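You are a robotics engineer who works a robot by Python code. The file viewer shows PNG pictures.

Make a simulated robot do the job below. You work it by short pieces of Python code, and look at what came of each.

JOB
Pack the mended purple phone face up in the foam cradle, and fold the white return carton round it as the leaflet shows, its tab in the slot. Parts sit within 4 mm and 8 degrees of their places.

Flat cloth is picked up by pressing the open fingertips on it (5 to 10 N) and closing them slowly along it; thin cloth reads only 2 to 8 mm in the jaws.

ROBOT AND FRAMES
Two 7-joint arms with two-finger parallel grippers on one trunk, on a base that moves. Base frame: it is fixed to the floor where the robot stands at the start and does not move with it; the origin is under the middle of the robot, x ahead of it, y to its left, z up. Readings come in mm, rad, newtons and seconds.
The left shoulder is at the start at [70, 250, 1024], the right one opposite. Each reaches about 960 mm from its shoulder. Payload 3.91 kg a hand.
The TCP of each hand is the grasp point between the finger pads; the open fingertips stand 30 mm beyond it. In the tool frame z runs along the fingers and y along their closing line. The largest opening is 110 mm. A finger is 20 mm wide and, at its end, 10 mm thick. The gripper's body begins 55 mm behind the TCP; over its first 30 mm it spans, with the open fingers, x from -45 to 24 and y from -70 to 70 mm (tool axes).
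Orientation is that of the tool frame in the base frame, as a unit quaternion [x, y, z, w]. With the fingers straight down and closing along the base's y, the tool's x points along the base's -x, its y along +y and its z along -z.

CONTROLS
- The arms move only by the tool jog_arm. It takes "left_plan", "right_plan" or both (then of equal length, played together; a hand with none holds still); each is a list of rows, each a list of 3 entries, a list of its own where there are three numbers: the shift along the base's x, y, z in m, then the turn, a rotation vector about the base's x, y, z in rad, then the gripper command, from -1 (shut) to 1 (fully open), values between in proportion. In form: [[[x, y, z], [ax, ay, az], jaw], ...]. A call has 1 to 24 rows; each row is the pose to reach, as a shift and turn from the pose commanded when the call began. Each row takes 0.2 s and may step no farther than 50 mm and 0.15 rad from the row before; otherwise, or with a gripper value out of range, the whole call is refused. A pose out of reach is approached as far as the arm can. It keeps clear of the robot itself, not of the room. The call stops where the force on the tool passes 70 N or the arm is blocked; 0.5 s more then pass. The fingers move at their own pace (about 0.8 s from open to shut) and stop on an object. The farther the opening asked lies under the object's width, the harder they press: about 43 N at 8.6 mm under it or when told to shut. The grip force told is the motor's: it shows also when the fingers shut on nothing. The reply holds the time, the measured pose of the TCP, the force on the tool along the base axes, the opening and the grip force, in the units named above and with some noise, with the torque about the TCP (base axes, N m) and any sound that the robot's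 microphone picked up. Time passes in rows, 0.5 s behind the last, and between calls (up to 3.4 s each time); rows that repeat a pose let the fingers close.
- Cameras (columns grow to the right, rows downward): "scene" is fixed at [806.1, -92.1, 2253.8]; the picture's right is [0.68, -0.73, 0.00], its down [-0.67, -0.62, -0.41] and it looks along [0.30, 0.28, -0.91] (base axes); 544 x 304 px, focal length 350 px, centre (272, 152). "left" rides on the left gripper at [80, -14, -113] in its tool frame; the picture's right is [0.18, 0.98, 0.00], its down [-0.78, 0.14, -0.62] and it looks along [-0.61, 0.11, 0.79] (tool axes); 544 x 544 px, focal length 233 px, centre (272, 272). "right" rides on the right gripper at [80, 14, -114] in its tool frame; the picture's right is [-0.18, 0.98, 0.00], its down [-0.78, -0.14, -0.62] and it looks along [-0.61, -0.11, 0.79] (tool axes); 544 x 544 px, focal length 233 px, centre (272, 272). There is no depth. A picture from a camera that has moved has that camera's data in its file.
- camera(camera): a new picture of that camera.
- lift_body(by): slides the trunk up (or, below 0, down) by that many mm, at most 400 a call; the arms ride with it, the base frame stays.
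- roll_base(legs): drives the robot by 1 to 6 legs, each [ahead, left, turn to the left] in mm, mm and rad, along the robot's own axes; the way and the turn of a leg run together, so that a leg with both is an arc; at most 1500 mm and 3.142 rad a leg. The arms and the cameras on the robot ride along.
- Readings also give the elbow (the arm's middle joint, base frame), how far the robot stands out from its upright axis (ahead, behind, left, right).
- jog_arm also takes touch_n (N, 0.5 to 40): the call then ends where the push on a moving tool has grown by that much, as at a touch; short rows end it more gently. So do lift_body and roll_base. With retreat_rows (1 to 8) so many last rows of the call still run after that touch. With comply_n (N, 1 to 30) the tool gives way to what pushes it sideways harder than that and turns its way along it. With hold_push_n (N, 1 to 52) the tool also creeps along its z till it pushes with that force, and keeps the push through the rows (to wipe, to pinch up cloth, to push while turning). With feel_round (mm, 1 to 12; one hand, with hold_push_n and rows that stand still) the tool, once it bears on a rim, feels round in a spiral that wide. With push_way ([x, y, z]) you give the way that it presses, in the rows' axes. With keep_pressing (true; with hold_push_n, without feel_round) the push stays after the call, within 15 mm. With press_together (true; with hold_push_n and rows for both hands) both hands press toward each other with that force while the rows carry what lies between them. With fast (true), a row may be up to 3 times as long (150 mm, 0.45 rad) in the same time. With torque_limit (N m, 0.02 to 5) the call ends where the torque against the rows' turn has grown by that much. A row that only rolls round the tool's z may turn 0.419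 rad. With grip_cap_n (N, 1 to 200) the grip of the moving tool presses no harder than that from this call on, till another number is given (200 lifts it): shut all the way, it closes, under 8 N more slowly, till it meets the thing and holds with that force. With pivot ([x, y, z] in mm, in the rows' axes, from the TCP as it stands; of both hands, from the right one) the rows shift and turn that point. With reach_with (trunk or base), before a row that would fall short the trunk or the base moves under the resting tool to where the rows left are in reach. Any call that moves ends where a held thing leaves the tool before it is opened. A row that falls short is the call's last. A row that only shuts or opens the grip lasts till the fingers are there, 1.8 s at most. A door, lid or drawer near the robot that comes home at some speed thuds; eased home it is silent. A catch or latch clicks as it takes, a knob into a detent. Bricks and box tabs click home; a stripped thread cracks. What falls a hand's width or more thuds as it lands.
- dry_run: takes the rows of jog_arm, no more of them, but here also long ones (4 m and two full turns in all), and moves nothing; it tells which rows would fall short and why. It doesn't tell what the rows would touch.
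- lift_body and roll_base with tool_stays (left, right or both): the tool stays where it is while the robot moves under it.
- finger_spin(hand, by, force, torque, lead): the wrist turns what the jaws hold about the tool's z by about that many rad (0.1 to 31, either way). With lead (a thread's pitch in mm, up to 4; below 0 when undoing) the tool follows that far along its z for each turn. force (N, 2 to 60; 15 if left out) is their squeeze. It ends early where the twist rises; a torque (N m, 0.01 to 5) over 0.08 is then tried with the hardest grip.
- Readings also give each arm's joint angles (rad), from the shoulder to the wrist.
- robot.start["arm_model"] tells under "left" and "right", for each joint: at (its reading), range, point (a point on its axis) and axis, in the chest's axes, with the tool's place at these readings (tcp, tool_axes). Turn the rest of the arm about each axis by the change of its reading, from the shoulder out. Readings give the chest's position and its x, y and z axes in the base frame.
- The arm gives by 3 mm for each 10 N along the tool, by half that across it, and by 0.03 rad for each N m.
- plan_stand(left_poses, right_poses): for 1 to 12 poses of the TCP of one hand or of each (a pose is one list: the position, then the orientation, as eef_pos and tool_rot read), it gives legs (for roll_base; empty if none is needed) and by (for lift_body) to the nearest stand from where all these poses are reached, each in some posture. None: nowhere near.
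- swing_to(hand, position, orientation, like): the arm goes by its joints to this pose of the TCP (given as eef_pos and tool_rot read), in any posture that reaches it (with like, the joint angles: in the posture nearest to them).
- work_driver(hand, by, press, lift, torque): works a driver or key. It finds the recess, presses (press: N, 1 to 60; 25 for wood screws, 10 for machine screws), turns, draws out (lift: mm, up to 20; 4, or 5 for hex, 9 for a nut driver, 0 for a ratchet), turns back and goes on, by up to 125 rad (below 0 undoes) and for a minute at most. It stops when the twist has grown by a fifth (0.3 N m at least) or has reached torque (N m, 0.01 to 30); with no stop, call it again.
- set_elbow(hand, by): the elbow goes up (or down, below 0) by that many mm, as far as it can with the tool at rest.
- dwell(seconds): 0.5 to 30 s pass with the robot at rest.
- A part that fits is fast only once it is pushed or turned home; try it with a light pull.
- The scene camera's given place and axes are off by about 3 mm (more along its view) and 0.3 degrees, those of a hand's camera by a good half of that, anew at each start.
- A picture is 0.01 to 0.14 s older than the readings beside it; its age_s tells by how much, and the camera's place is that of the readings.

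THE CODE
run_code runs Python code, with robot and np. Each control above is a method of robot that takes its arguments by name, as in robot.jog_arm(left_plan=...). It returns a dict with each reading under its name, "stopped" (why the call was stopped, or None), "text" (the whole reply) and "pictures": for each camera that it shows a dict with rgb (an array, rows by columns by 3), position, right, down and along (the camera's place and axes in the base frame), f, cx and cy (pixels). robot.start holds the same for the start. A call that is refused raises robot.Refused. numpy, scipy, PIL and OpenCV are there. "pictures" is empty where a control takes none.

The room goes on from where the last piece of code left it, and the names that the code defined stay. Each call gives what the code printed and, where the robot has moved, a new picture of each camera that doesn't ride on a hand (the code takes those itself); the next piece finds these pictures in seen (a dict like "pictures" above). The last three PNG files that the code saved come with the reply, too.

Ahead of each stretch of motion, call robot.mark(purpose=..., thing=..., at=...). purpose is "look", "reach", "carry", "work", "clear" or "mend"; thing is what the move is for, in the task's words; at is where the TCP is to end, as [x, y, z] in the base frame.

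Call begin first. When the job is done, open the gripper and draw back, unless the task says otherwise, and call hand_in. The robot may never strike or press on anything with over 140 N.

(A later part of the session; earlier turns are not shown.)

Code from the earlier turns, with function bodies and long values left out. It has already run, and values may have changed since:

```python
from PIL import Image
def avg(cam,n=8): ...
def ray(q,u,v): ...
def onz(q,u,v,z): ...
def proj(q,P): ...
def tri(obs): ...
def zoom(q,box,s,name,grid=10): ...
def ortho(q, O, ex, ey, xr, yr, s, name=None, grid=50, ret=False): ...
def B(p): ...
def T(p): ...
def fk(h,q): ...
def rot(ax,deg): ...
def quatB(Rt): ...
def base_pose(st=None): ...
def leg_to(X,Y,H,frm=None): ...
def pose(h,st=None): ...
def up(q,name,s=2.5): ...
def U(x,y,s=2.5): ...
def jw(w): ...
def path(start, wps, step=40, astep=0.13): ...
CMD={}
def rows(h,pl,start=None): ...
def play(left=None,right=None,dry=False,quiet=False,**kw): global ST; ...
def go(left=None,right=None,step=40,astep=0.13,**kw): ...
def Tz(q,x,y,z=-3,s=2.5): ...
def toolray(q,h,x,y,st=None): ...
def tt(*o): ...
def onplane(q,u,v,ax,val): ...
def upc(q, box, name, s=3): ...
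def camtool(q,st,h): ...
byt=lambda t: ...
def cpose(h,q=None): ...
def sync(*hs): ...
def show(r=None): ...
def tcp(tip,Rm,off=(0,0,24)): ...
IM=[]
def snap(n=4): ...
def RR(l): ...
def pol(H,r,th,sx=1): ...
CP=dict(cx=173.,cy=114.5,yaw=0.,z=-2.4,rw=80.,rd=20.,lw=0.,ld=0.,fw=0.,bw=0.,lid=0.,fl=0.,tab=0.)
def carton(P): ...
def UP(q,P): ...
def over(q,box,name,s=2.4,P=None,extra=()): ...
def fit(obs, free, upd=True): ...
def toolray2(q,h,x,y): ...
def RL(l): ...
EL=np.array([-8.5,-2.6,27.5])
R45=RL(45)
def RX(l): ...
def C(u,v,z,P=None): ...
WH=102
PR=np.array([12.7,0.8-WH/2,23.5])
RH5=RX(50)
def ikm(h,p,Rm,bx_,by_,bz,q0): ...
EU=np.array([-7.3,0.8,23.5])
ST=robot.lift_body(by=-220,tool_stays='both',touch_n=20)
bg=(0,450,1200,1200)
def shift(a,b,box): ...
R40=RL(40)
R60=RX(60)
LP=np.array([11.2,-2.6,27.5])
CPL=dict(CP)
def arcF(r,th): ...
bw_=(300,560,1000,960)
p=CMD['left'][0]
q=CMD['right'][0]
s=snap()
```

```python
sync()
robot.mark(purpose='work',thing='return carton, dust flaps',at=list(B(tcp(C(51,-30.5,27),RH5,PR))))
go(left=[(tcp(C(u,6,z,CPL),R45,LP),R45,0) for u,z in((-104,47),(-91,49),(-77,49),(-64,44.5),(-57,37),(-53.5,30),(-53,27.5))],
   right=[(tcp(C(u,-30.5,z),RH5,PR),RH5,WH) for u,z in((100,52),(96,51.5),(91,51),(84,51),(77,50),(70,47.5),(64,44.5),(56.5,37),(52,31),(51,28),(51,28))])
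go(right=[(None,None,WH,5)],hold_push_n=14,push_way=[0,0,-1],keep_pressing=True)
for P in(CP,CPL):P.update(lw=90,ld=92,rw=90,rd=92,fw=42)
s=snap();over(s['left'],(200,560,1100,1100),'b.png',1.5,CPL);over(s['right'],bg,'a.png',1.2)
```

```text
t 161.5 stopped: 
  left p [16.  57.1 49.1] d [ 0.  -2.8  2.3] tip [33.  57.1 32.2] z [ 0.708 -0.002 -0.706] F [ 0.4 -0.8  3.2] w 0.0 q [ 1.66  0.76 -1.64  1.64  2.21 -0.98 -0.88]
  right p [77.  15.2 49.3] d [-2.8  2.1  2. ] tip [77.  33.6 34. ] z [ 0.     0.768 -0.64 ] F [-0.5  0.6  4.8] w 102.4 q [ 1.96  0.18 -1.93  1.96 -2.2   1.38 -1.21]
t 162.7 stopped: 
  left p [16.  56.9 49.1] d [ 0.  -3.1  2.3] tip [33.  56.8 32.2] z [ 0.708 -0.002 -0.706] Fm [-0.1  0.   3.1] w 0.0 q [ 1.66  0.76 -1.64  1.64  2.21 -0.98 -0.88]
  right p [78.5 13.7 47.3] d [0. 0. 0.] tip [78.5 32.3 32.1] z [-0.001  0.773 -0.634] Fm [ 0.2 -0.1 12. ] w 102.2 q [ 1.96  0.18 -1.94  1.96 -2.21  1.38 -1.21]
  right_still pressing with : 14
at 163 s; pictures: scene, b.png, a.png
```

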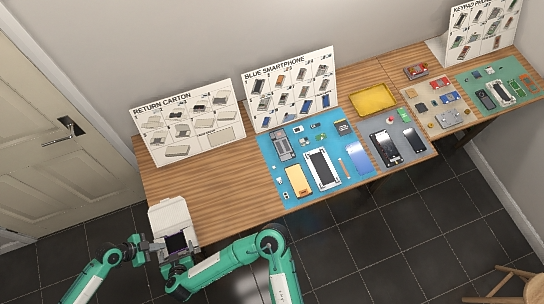

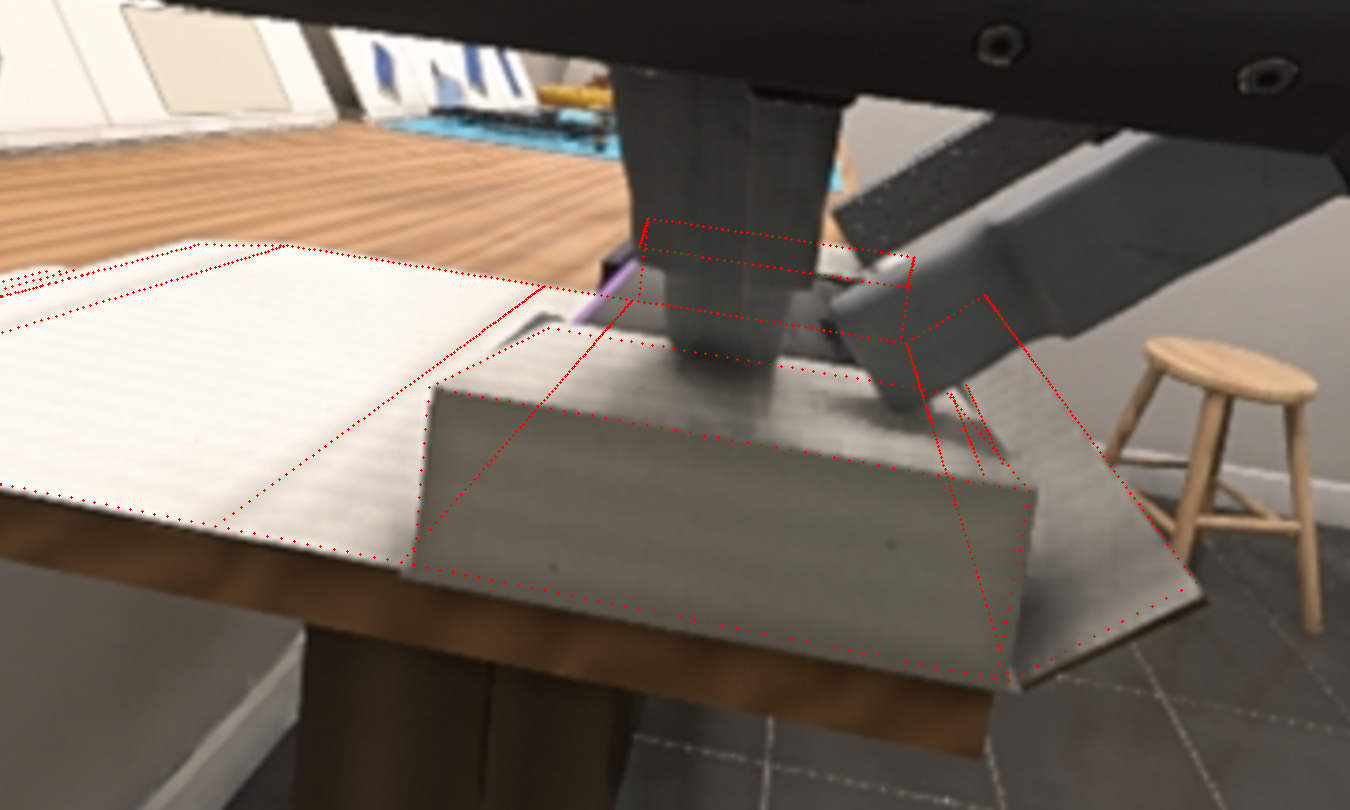

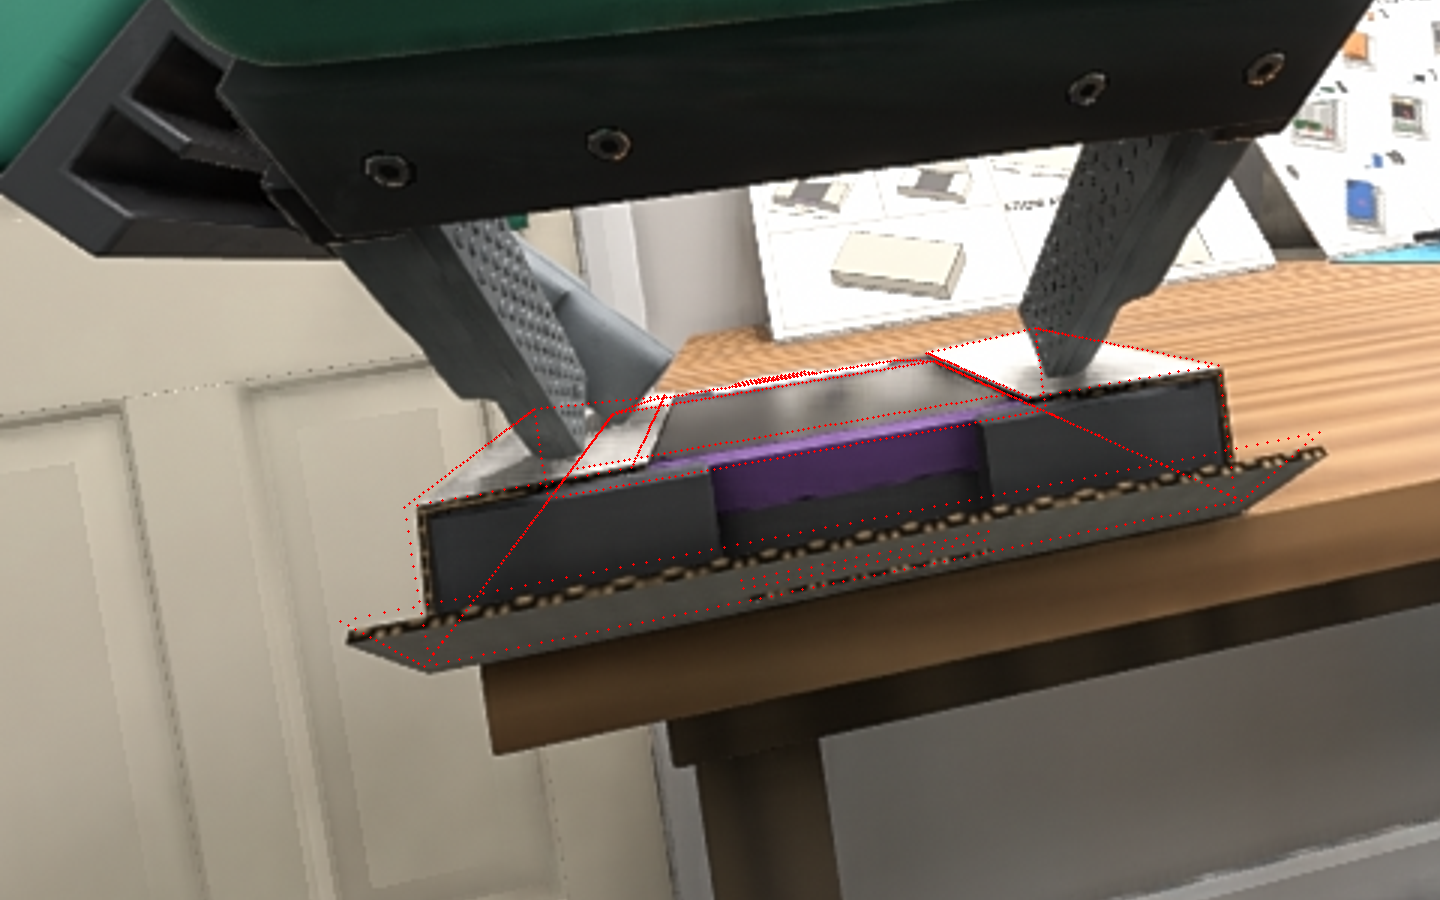

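```python
CP['fw']=CPL['fw']=38;CP['cx']=79.3
robot.mark(purpose='reach',thing='return carton, back wall and lid',at=list(B(tcp(C(-77,160,-16,CPL),R45,EL))))
p=CMD['left'][0]
go(left=[(p+[-3,3,12],None,0,2),(p+[-35,15,20],None,0,1),(tcp(C(-84,110,35,CPL),R45,EL),R45,0,3),(tcp(C(-88,158,12,CPL),R45,EL),R45,0,2),(tcp(C(-87,160,-14,CPL),R45,EL),R45,0,2),(tcp(C(-81,160,-18,CPL),R45,EL),R45,0,2)])
s=snap();over(s['left'],(300,560,1200,1000),'b.png',1.6,CPL);over(s['right'],bg,'a.png',1.2)
p,Rm=cpose('left');print(p+Rm@EL-C(0,0,0,CPL))
```

```text
t 165.4 stopped: 
  left p [-25.2 212.4 -12.9] d [ 1.4 -1.4 -0.4] tip [ -8.1 212.4 -29.8] z [ 0.709 -0.001 -0.705] F [-1.6  0.1 -0.7] w 0.0 q [ 1.51  0.48 -1.57  0.9   2.3  -1.24 -1.3 ]
  right p [79.  13.8 47.3] d [0.5 0.1 0. ] tip [79.  32.4 32.1] z [-0.001  0.774 -0.634] F [-0.4 -0.6 15.4] w 102.2 q [ 1.96  0.18 -1.94  1.96 -2.21  1.38 -1.2 ]
  right_still pressing with : 14
[-80.163 158.235 -18.289]
at 165 s; pictures: scene, b.png, a.png
```

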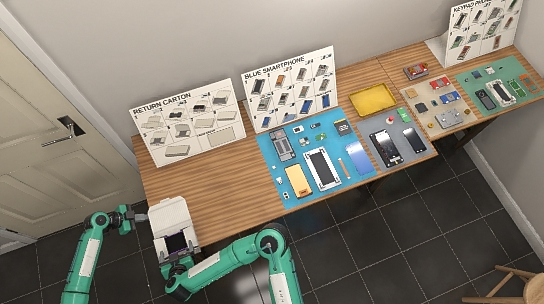

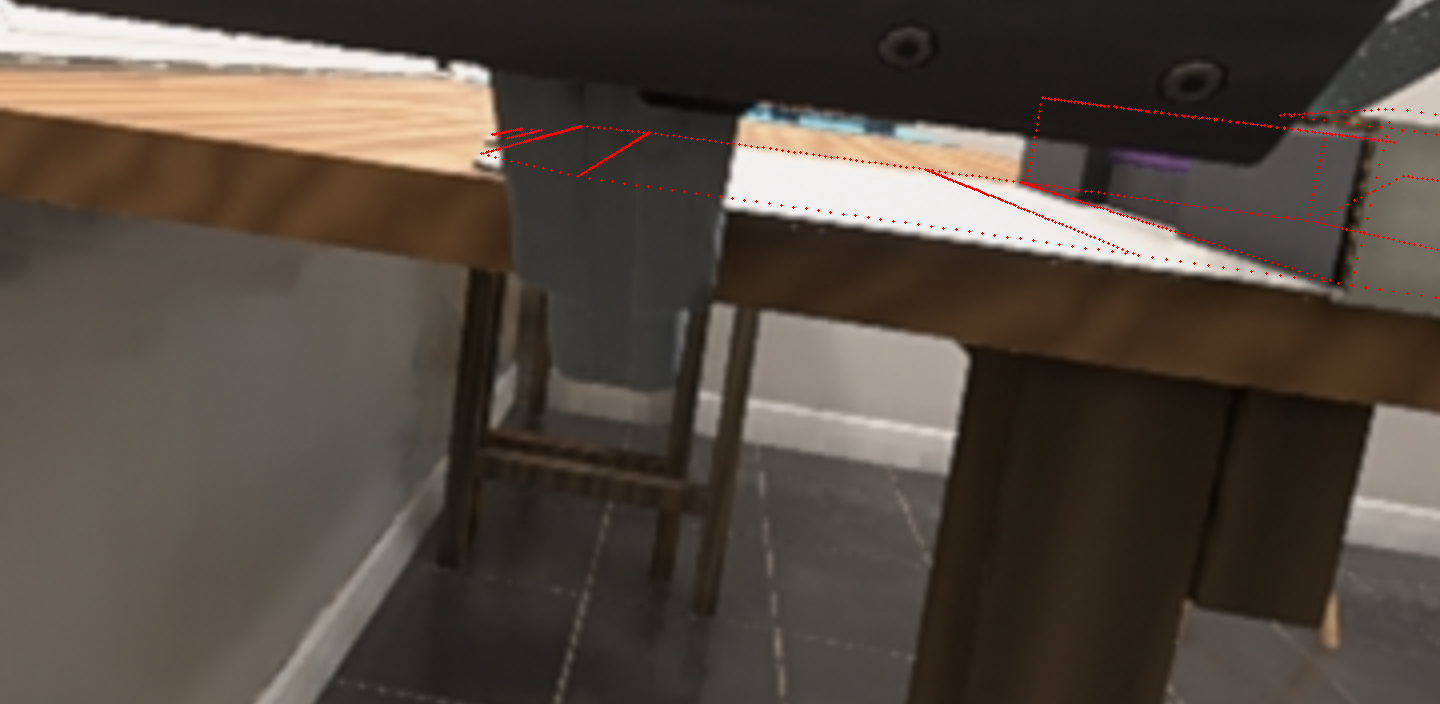

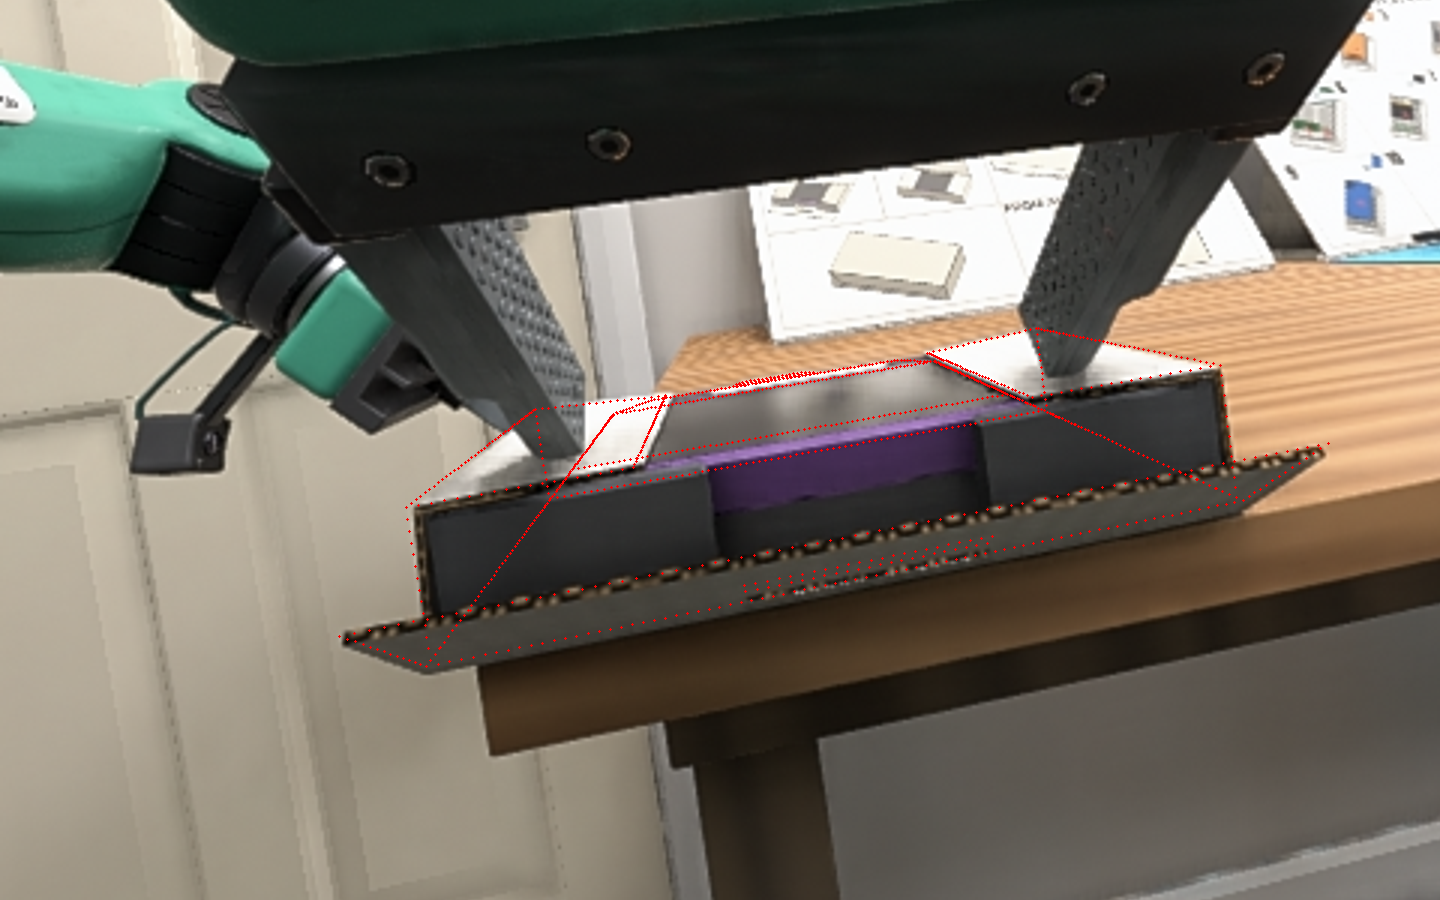

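```python
def EO(w): return np.array([-8.5,-2.6-w/2-10,27.5])
def QO(w): return np.array([11.2,-2.6-w/2-10,27.5])
def QI(w): return np.array([11.2,-2.6-w/2,27.5])
def QB(w): return np.array([11.2,-2.6+w/2,27.5])
sync('left')
robot.mark(purpose='work',thing='return carton, back wall and lid',at=list(B(tcp(C(-42,-46,86,CPL),R45,QO(104)))))
go(left=[(tcp(C(*e,CPL),R45,EO(0)),R45,0) for e in[(-77.5,149,-14),(-77,150,-7),(-77,150,0),(-76,150,7),(-70,147.6,16),(-70,140,35),(-70,128.4,53),(-70,108,71),(-70,84.3,84),(-68,62,94),(-66,54,98)]])
for P in(CP,CPL):P.update(bw=63,lid=32)
s=snap();over(s['left'],(200,500,1300,1360),'b.png',1.2,CPL);over(s['right'],bg,'a.png',1.2)
```

```text
t 168.1 stopped: 
  left p [-12.1 117.8 103.6] d [-1.  -0.1  0.2] tip [  4.9 117.9  86.7] z [ 0.709  0.004 -0.705] F [ 0.1  1.3 -0.3] w 0.0 q [ 1.72  0.69 -1.6   1.39  2.3  -1.15 -0.98]
  right p [79.1 13.8 47.3] d [0.6 0.  0. ] tip [79.1 32.3 32.1] z [-0.001  0.773 -0.634] F [-0.9 -0.7 13.9] w 102.2 q [ 1.96  0.18 -1.94  1.96 -2.21  1.38 -1.21]
  right_still pressing with : 14
at 168 s; pictures: scene, b.png, a.png
```

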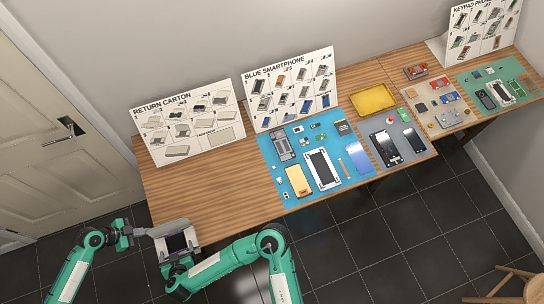

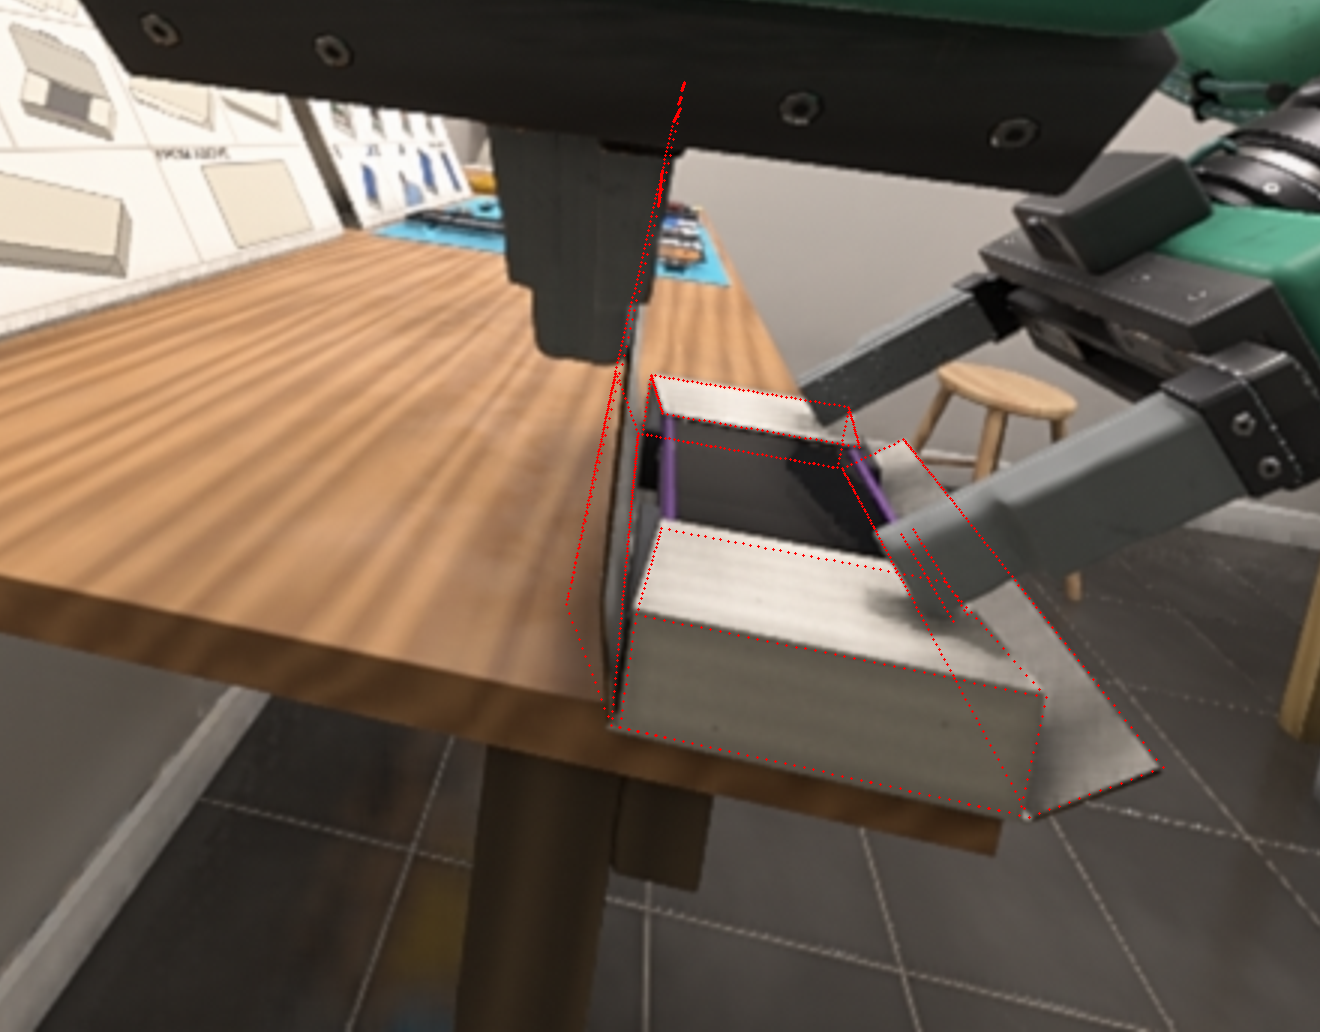

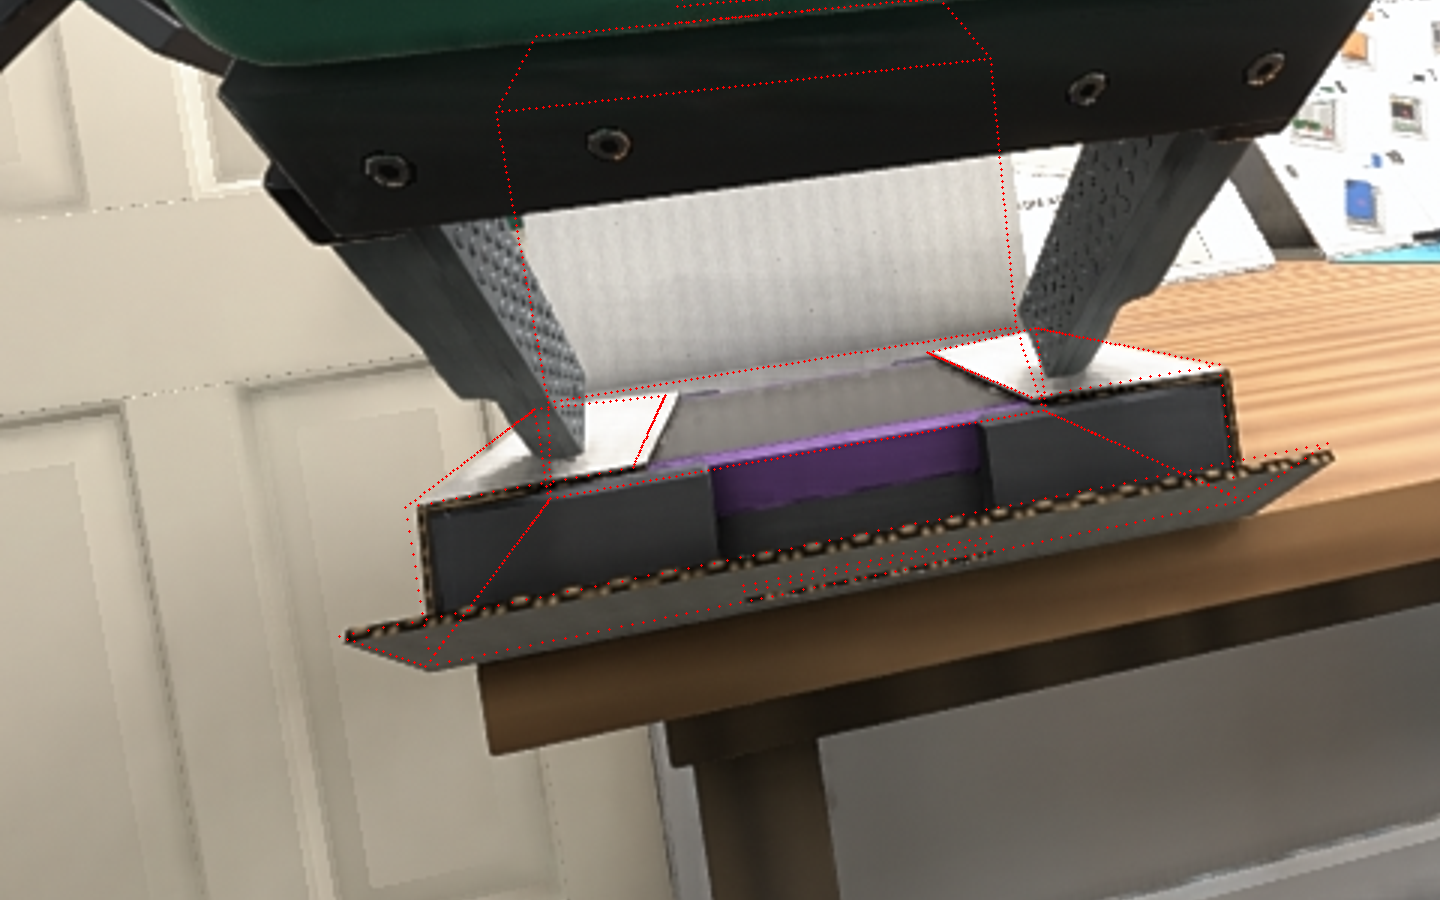

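```python
WF=104
def RFm(t,l=45): return rot('x',-t)@RL(l)
def lidpt(al,r=108,u=-42,P=None):
    a=np.radians(al);return C(u,45.7-r*np.cos(a),30.7+r*np.sin(a),P or CPL)
CPL['yaw']=-0.8;CP['yaw']=-0.4
sync('left')
w=[(tcp(C(-80,2,90,CPL),R45,QO(WF)),R45,WF,2),(tcp(C(-62,2,105,CPL),R45,QO(WF)),R45,WF,2),(tcp(C(-45,1,126,CPL),R45,QO(WF)),R45,WF,3)]
for al,t in((58,3),(50,6),(43,9)): w.append((tcp(lidpt(al),RFm(t),QO(WF)),RFm(t),WF))
r=go(left=w,dry=True)
if 'fall short' not in r['text']:
    go(left=w)
    for P in(CP,CPL):P.update(bw=90,lid=46,fl=5)
    s=snap();over(s['left'],(200,500,1300,1360),'b.png',1.2,CPL);over(s['right'],bg,'a.png',1.2)
```

```text
every row is in reach
t 171.2 stopped: 
  left p [ 28.5  88.7 114.3] d [2.  1.8 1. ] tip [45.4 86.  97.5] z [ 0.705 -0.111 -0.7  ] F [-0.3  0.2  1.2] w 104.0 q [ 1.73  0.64 -1.6   1.41  2.36 -1.2  -0.83]
  right p [78.9 13.8 47.3] d [0.4 0.  0.1] tip [78.9 32.3 32.1] z [-0.001  0.773 -0.634] F [-0.3 -0.4 13.7] w 102.2 q [ 1.96  0.18 -1.94  1.96 -2.21  1.38 -1.21]
  right_still pressing with : 14
at 171 s; pictures: scene, b.png, a.png
```

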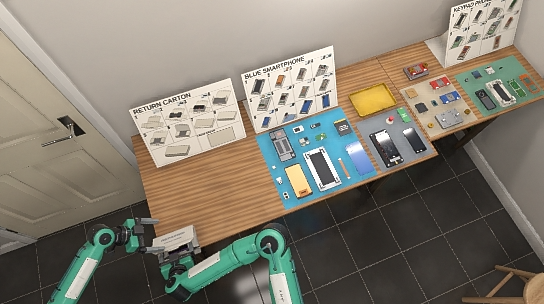

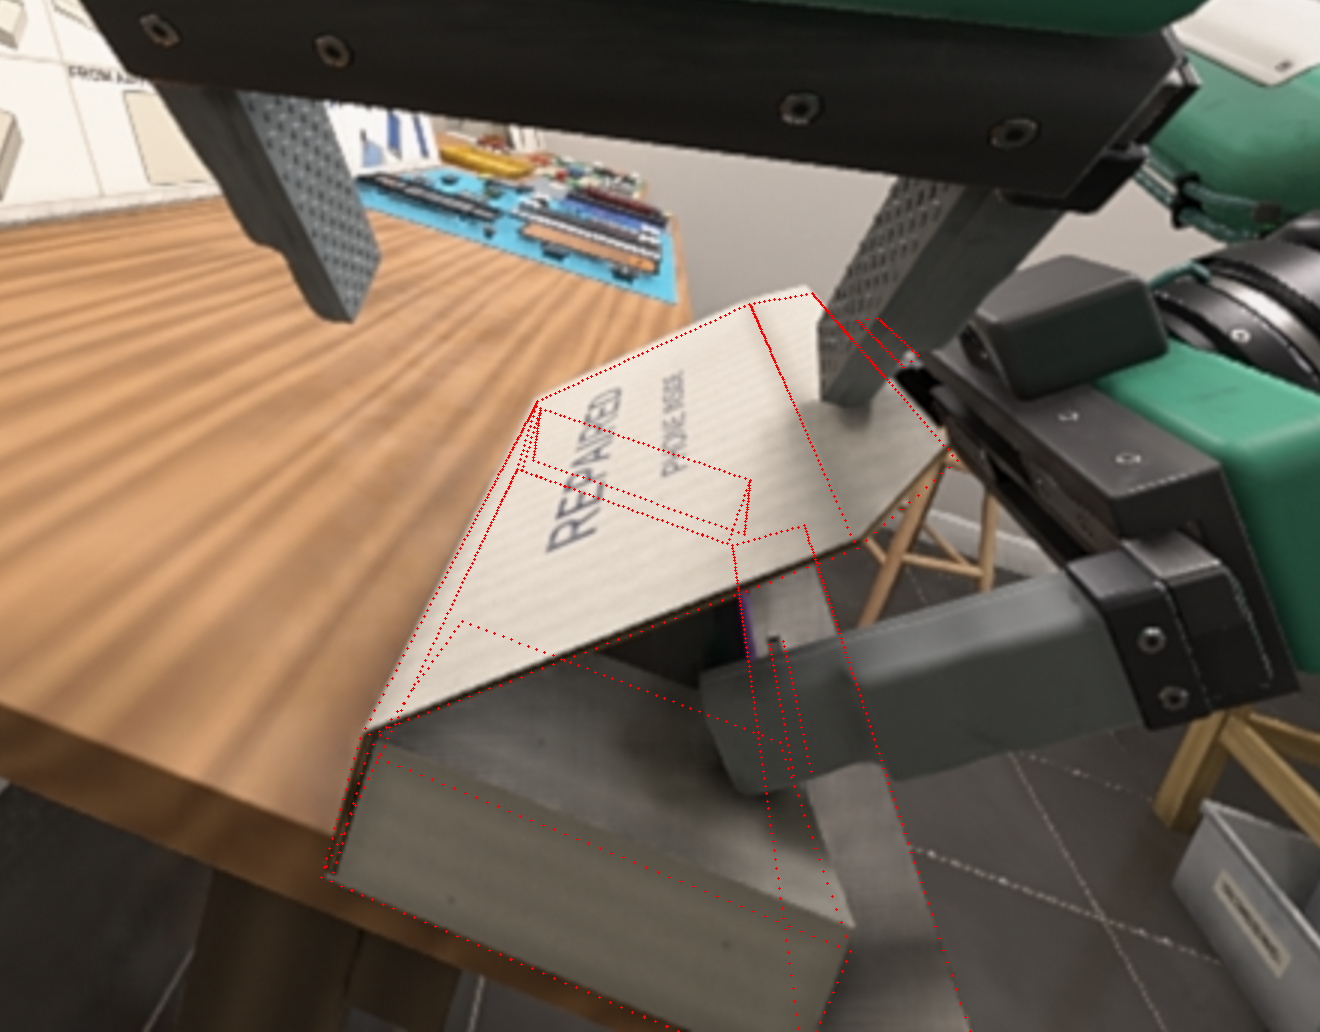

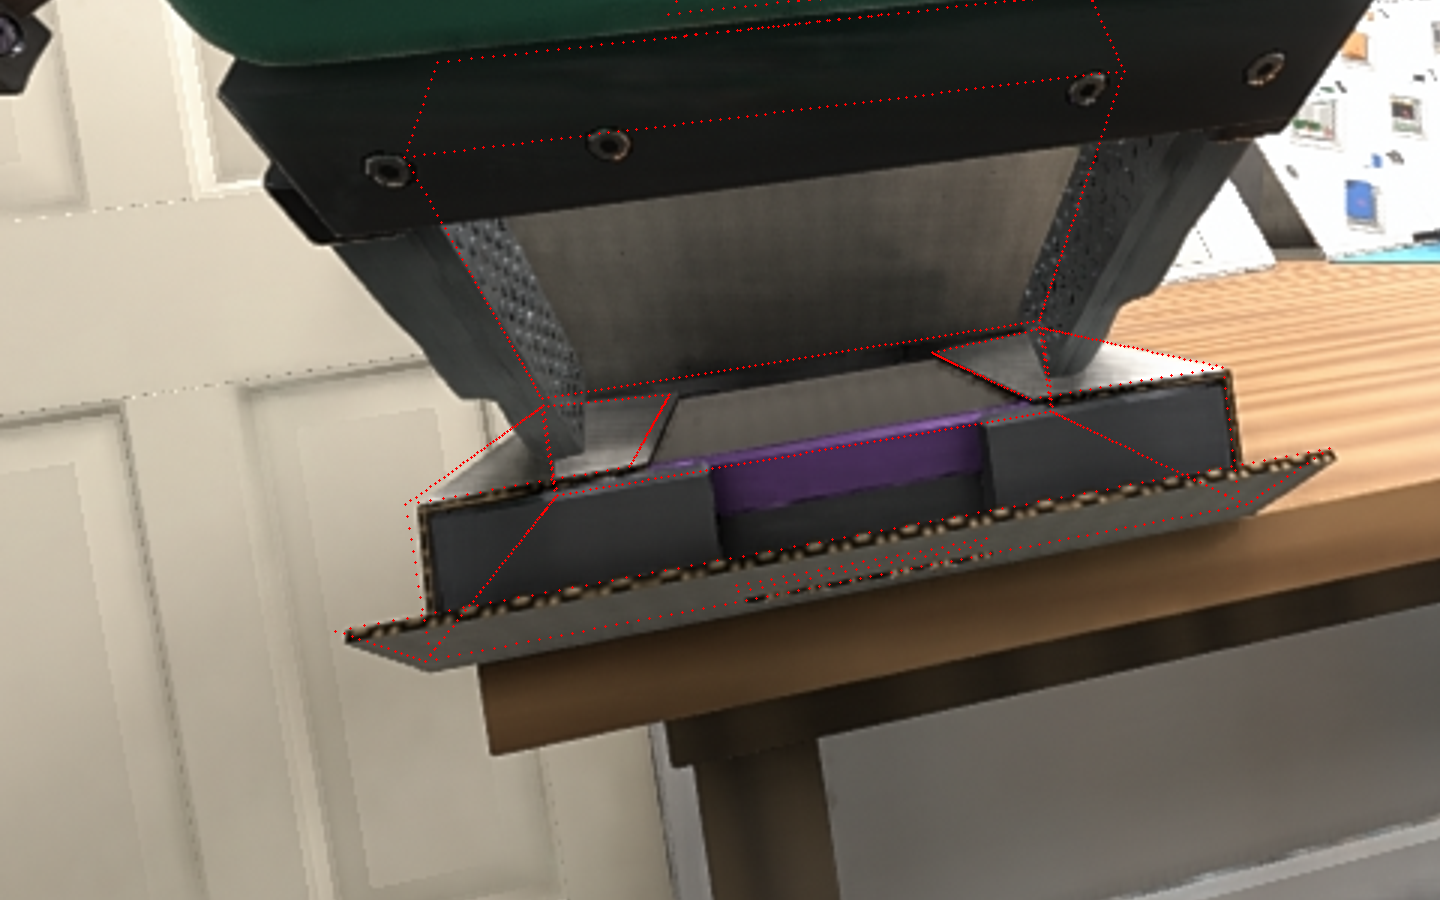

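```python
s=snap()
show()
over(s['right'],(0,450,1200,1200),'r.png',1,dict(CP,bw=90,lid=46,fl=5))
up(s['left'],'l.png',2)
up(s['right'],'r2.png',2)
print(CP,CPL,CMD)
```

```text
t 171.2 stopped: 
  left p [ 28.5  88.7 114.3] d [2.  1.8 1. ] tip [45.4 86.  97.5] z [ 0.705 -0.111 -0.7  ] F [-0.3  0.2  1.2] w 104.0 q [ 1.73  0.64 -1.6   1.41  2.36 -1.2  -0.83]
  right p [78.9 13.8 47.3] d [0.4 0.  0.1] tip [78.9 32.3 32.1] z [-0.001  0.773 -0.634] F [-0.3 -0.4 13.7] w 102.2 q [ 1.96  0.18 -1.94  1.96 -2.21  1.38 -1.21]
  right_still pressing with : 14
{'cx': 79.3, 'cy': 52.4, 'yaw': -0.4, 'z': -5.5, 'rw': 90, 'rd': 92, 'lw': 90, 'ld': 92, 'fw': 38, 'bw': 90, 'lid': 46, 'fl': 5, 'tab': 0.0} {'cx': 80.5, 'cy': 51.5, 'yaw': -0.8, 'z': -8, 'rw': 90, 'rd': 92, 'lw': 90, 'ld': 92, 'fw': 38, 'bw': 90, 'lid': 46, 'fl': 5, 'tab': 0.0} {'left': (array([ 26.514,  86.889, 113.278]), array([[-0.707, -0.   ,  0.707],
       [-0.111,  0.988, -0.111],
       [-0.698, -0.156, -0.698]])), 'right': (array([78.54 , 13.739, 47.266]), array([[-0.001, -1.   , -0.001],
       [-0.634, -0.   ,  0.773],
       [-0.773,  0.001, -0.634]]))}
at 171 s; pictures: r.png, l.png, r2.png
```

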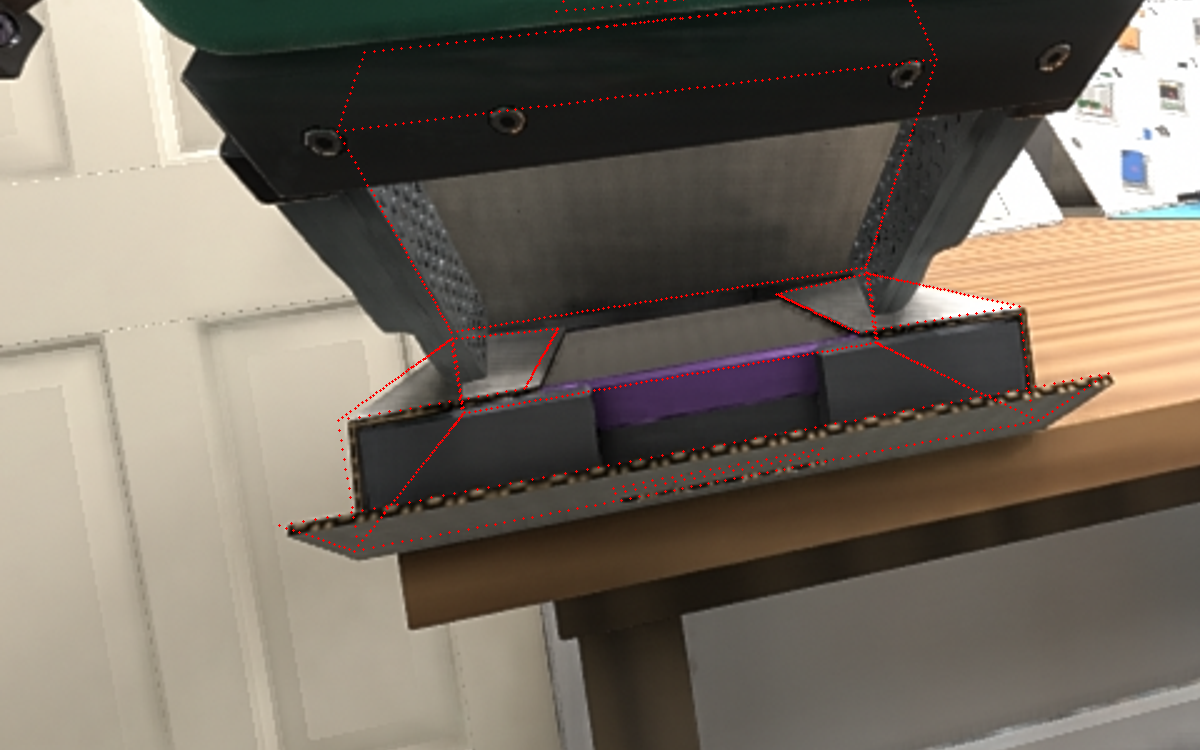

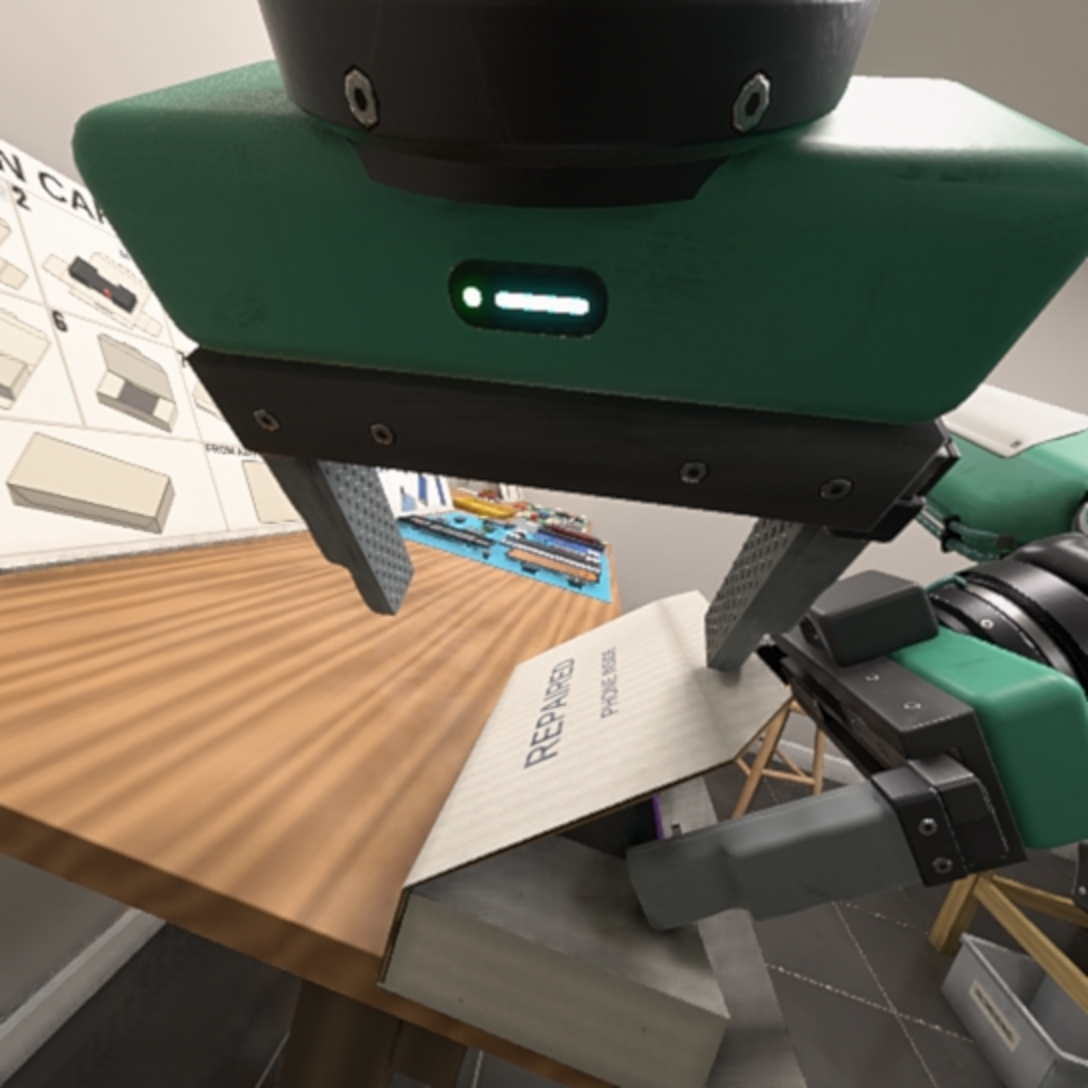

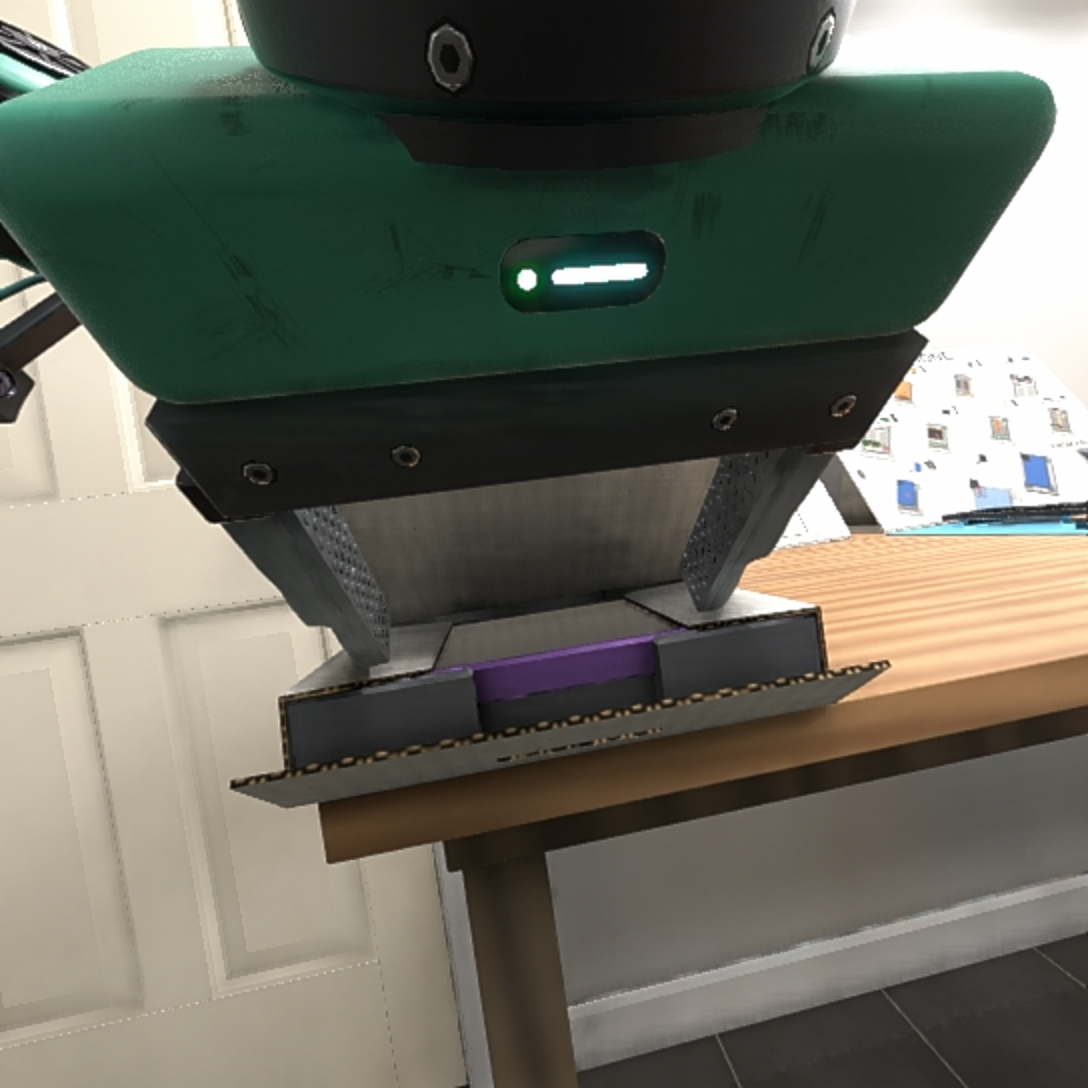

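```python
import os
print(sorted(os.listdir('pics'))[-10:], len(os.listdir('pics')))
print([round(d['t'],1) for d in IM])
upc(s['left'],(0,200,700,760),'a.png',2)
sc=avg('scene')
Image.fromarray(sc['rgb']).resize((544*3,304*3),Image.BICUBIC).save('s.png')
```

```text
['801_right.json', '801_right.png', '802_right.json', '802_right.png', '803_right.json', '803_right.png', '804_left.json', '804_left.png', '805_right.json', '805_right.png'] 1446
[68.9, 72.3, 74.0, 77.0, 79.3, 80.4, 81.7, 85.2, 87.5, 89.8, 92.5, 94.0, 95.0, 97.5, 101.7, 102.7, 106.9, 112.2, 115.1, 117.7, 122.0, 136.2, 139.0, 143.0, 143.9, 146.9, 148.8, 151.9, 154.6, 158.3, 162.7, 165.4, 168.1, 171.2, 171.2]
at 171 s; pictures: a.png, s.png
```

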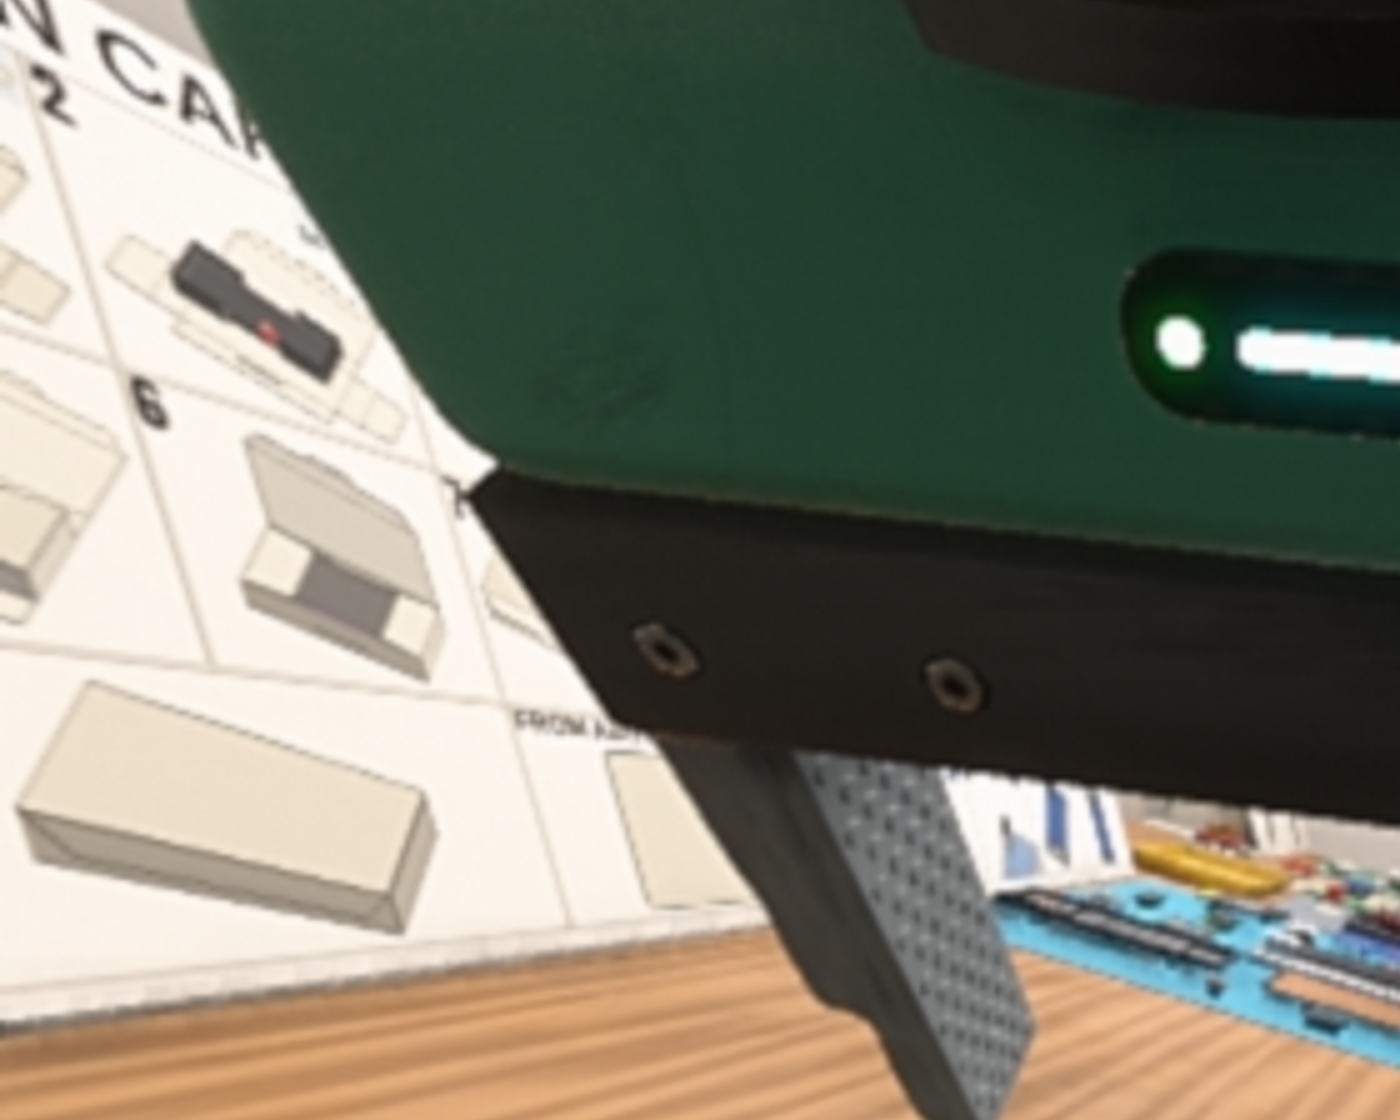

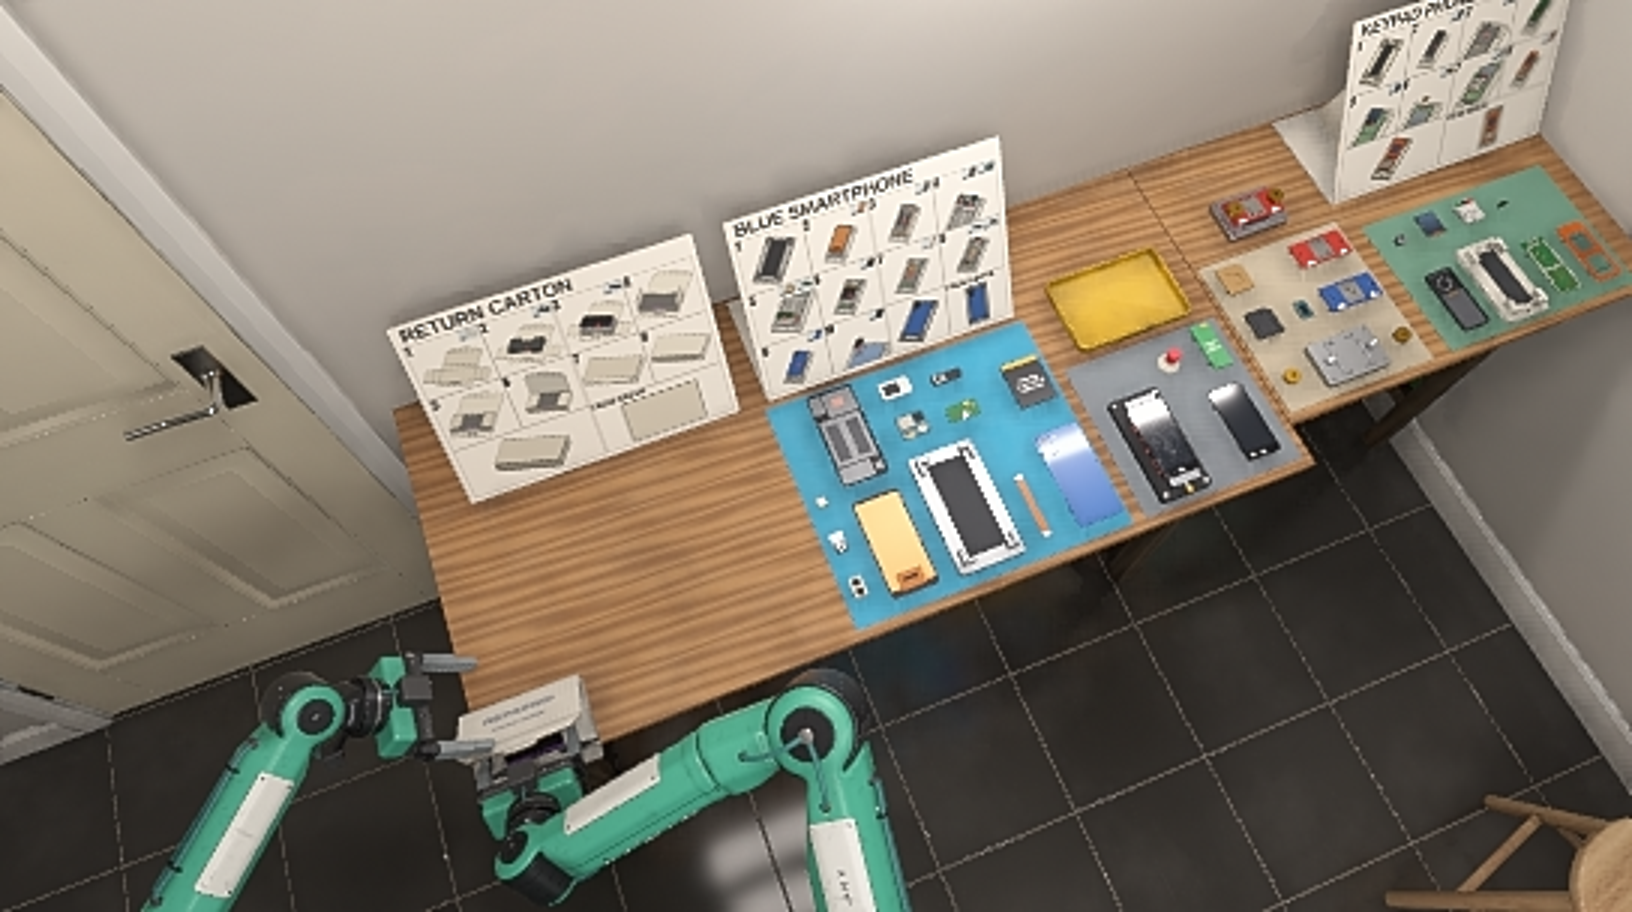

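```python
UF=-39
RF10=RFm(10)
def Fp(al,u=UF,r=108,Rm=RF10,w=WF): return tcp(lidpt(al,r,u),Rm,QO(w))
robot.mark(purpose='work',thing='carton lid',at=list(B(Fp(30))))
go(left=[(Fp(39,-41),RF10,WF,1),(Fp(34,-40),RF10,WF,1),(Fp(30),RF10,WF,2)])
s=snap()
over(s['right'],(0,450,1200,1200),'r.png',1,dict(CP,bw=90,lid=59,fl=5))
over(s['left'],(200,500,1300,1360),'l.png',1.2,dict(CPL,bw=90,lid=59,fl=5))
```

```text
t 172.3 stopped: 
  left p [30.9 73.2 92.5] d [1.6 0.6 0. ] tip [47.8 70.2 75.7] z [ 0.703 -0.123 -0.7  ] F [-1.4  0.9  1.1] w 104.0 q [ 1.7   0.66 -1.6   1.47  2.34 -1.17 -0.8 ]
  right p [78.9 13.8 47.3] d [0.4 0.  0.1] tip [78.9 32.3 32.1] z [-0.001  0.773 -0.634] F [-0.7  0.2 13.2] w 102.2 q [ 1.96  0.18 -1.94  1.96 -2.21  1.38 -1.21]
  right_still pressing with : 14
at 172 s; pictures: scene, r.png, l.png
```

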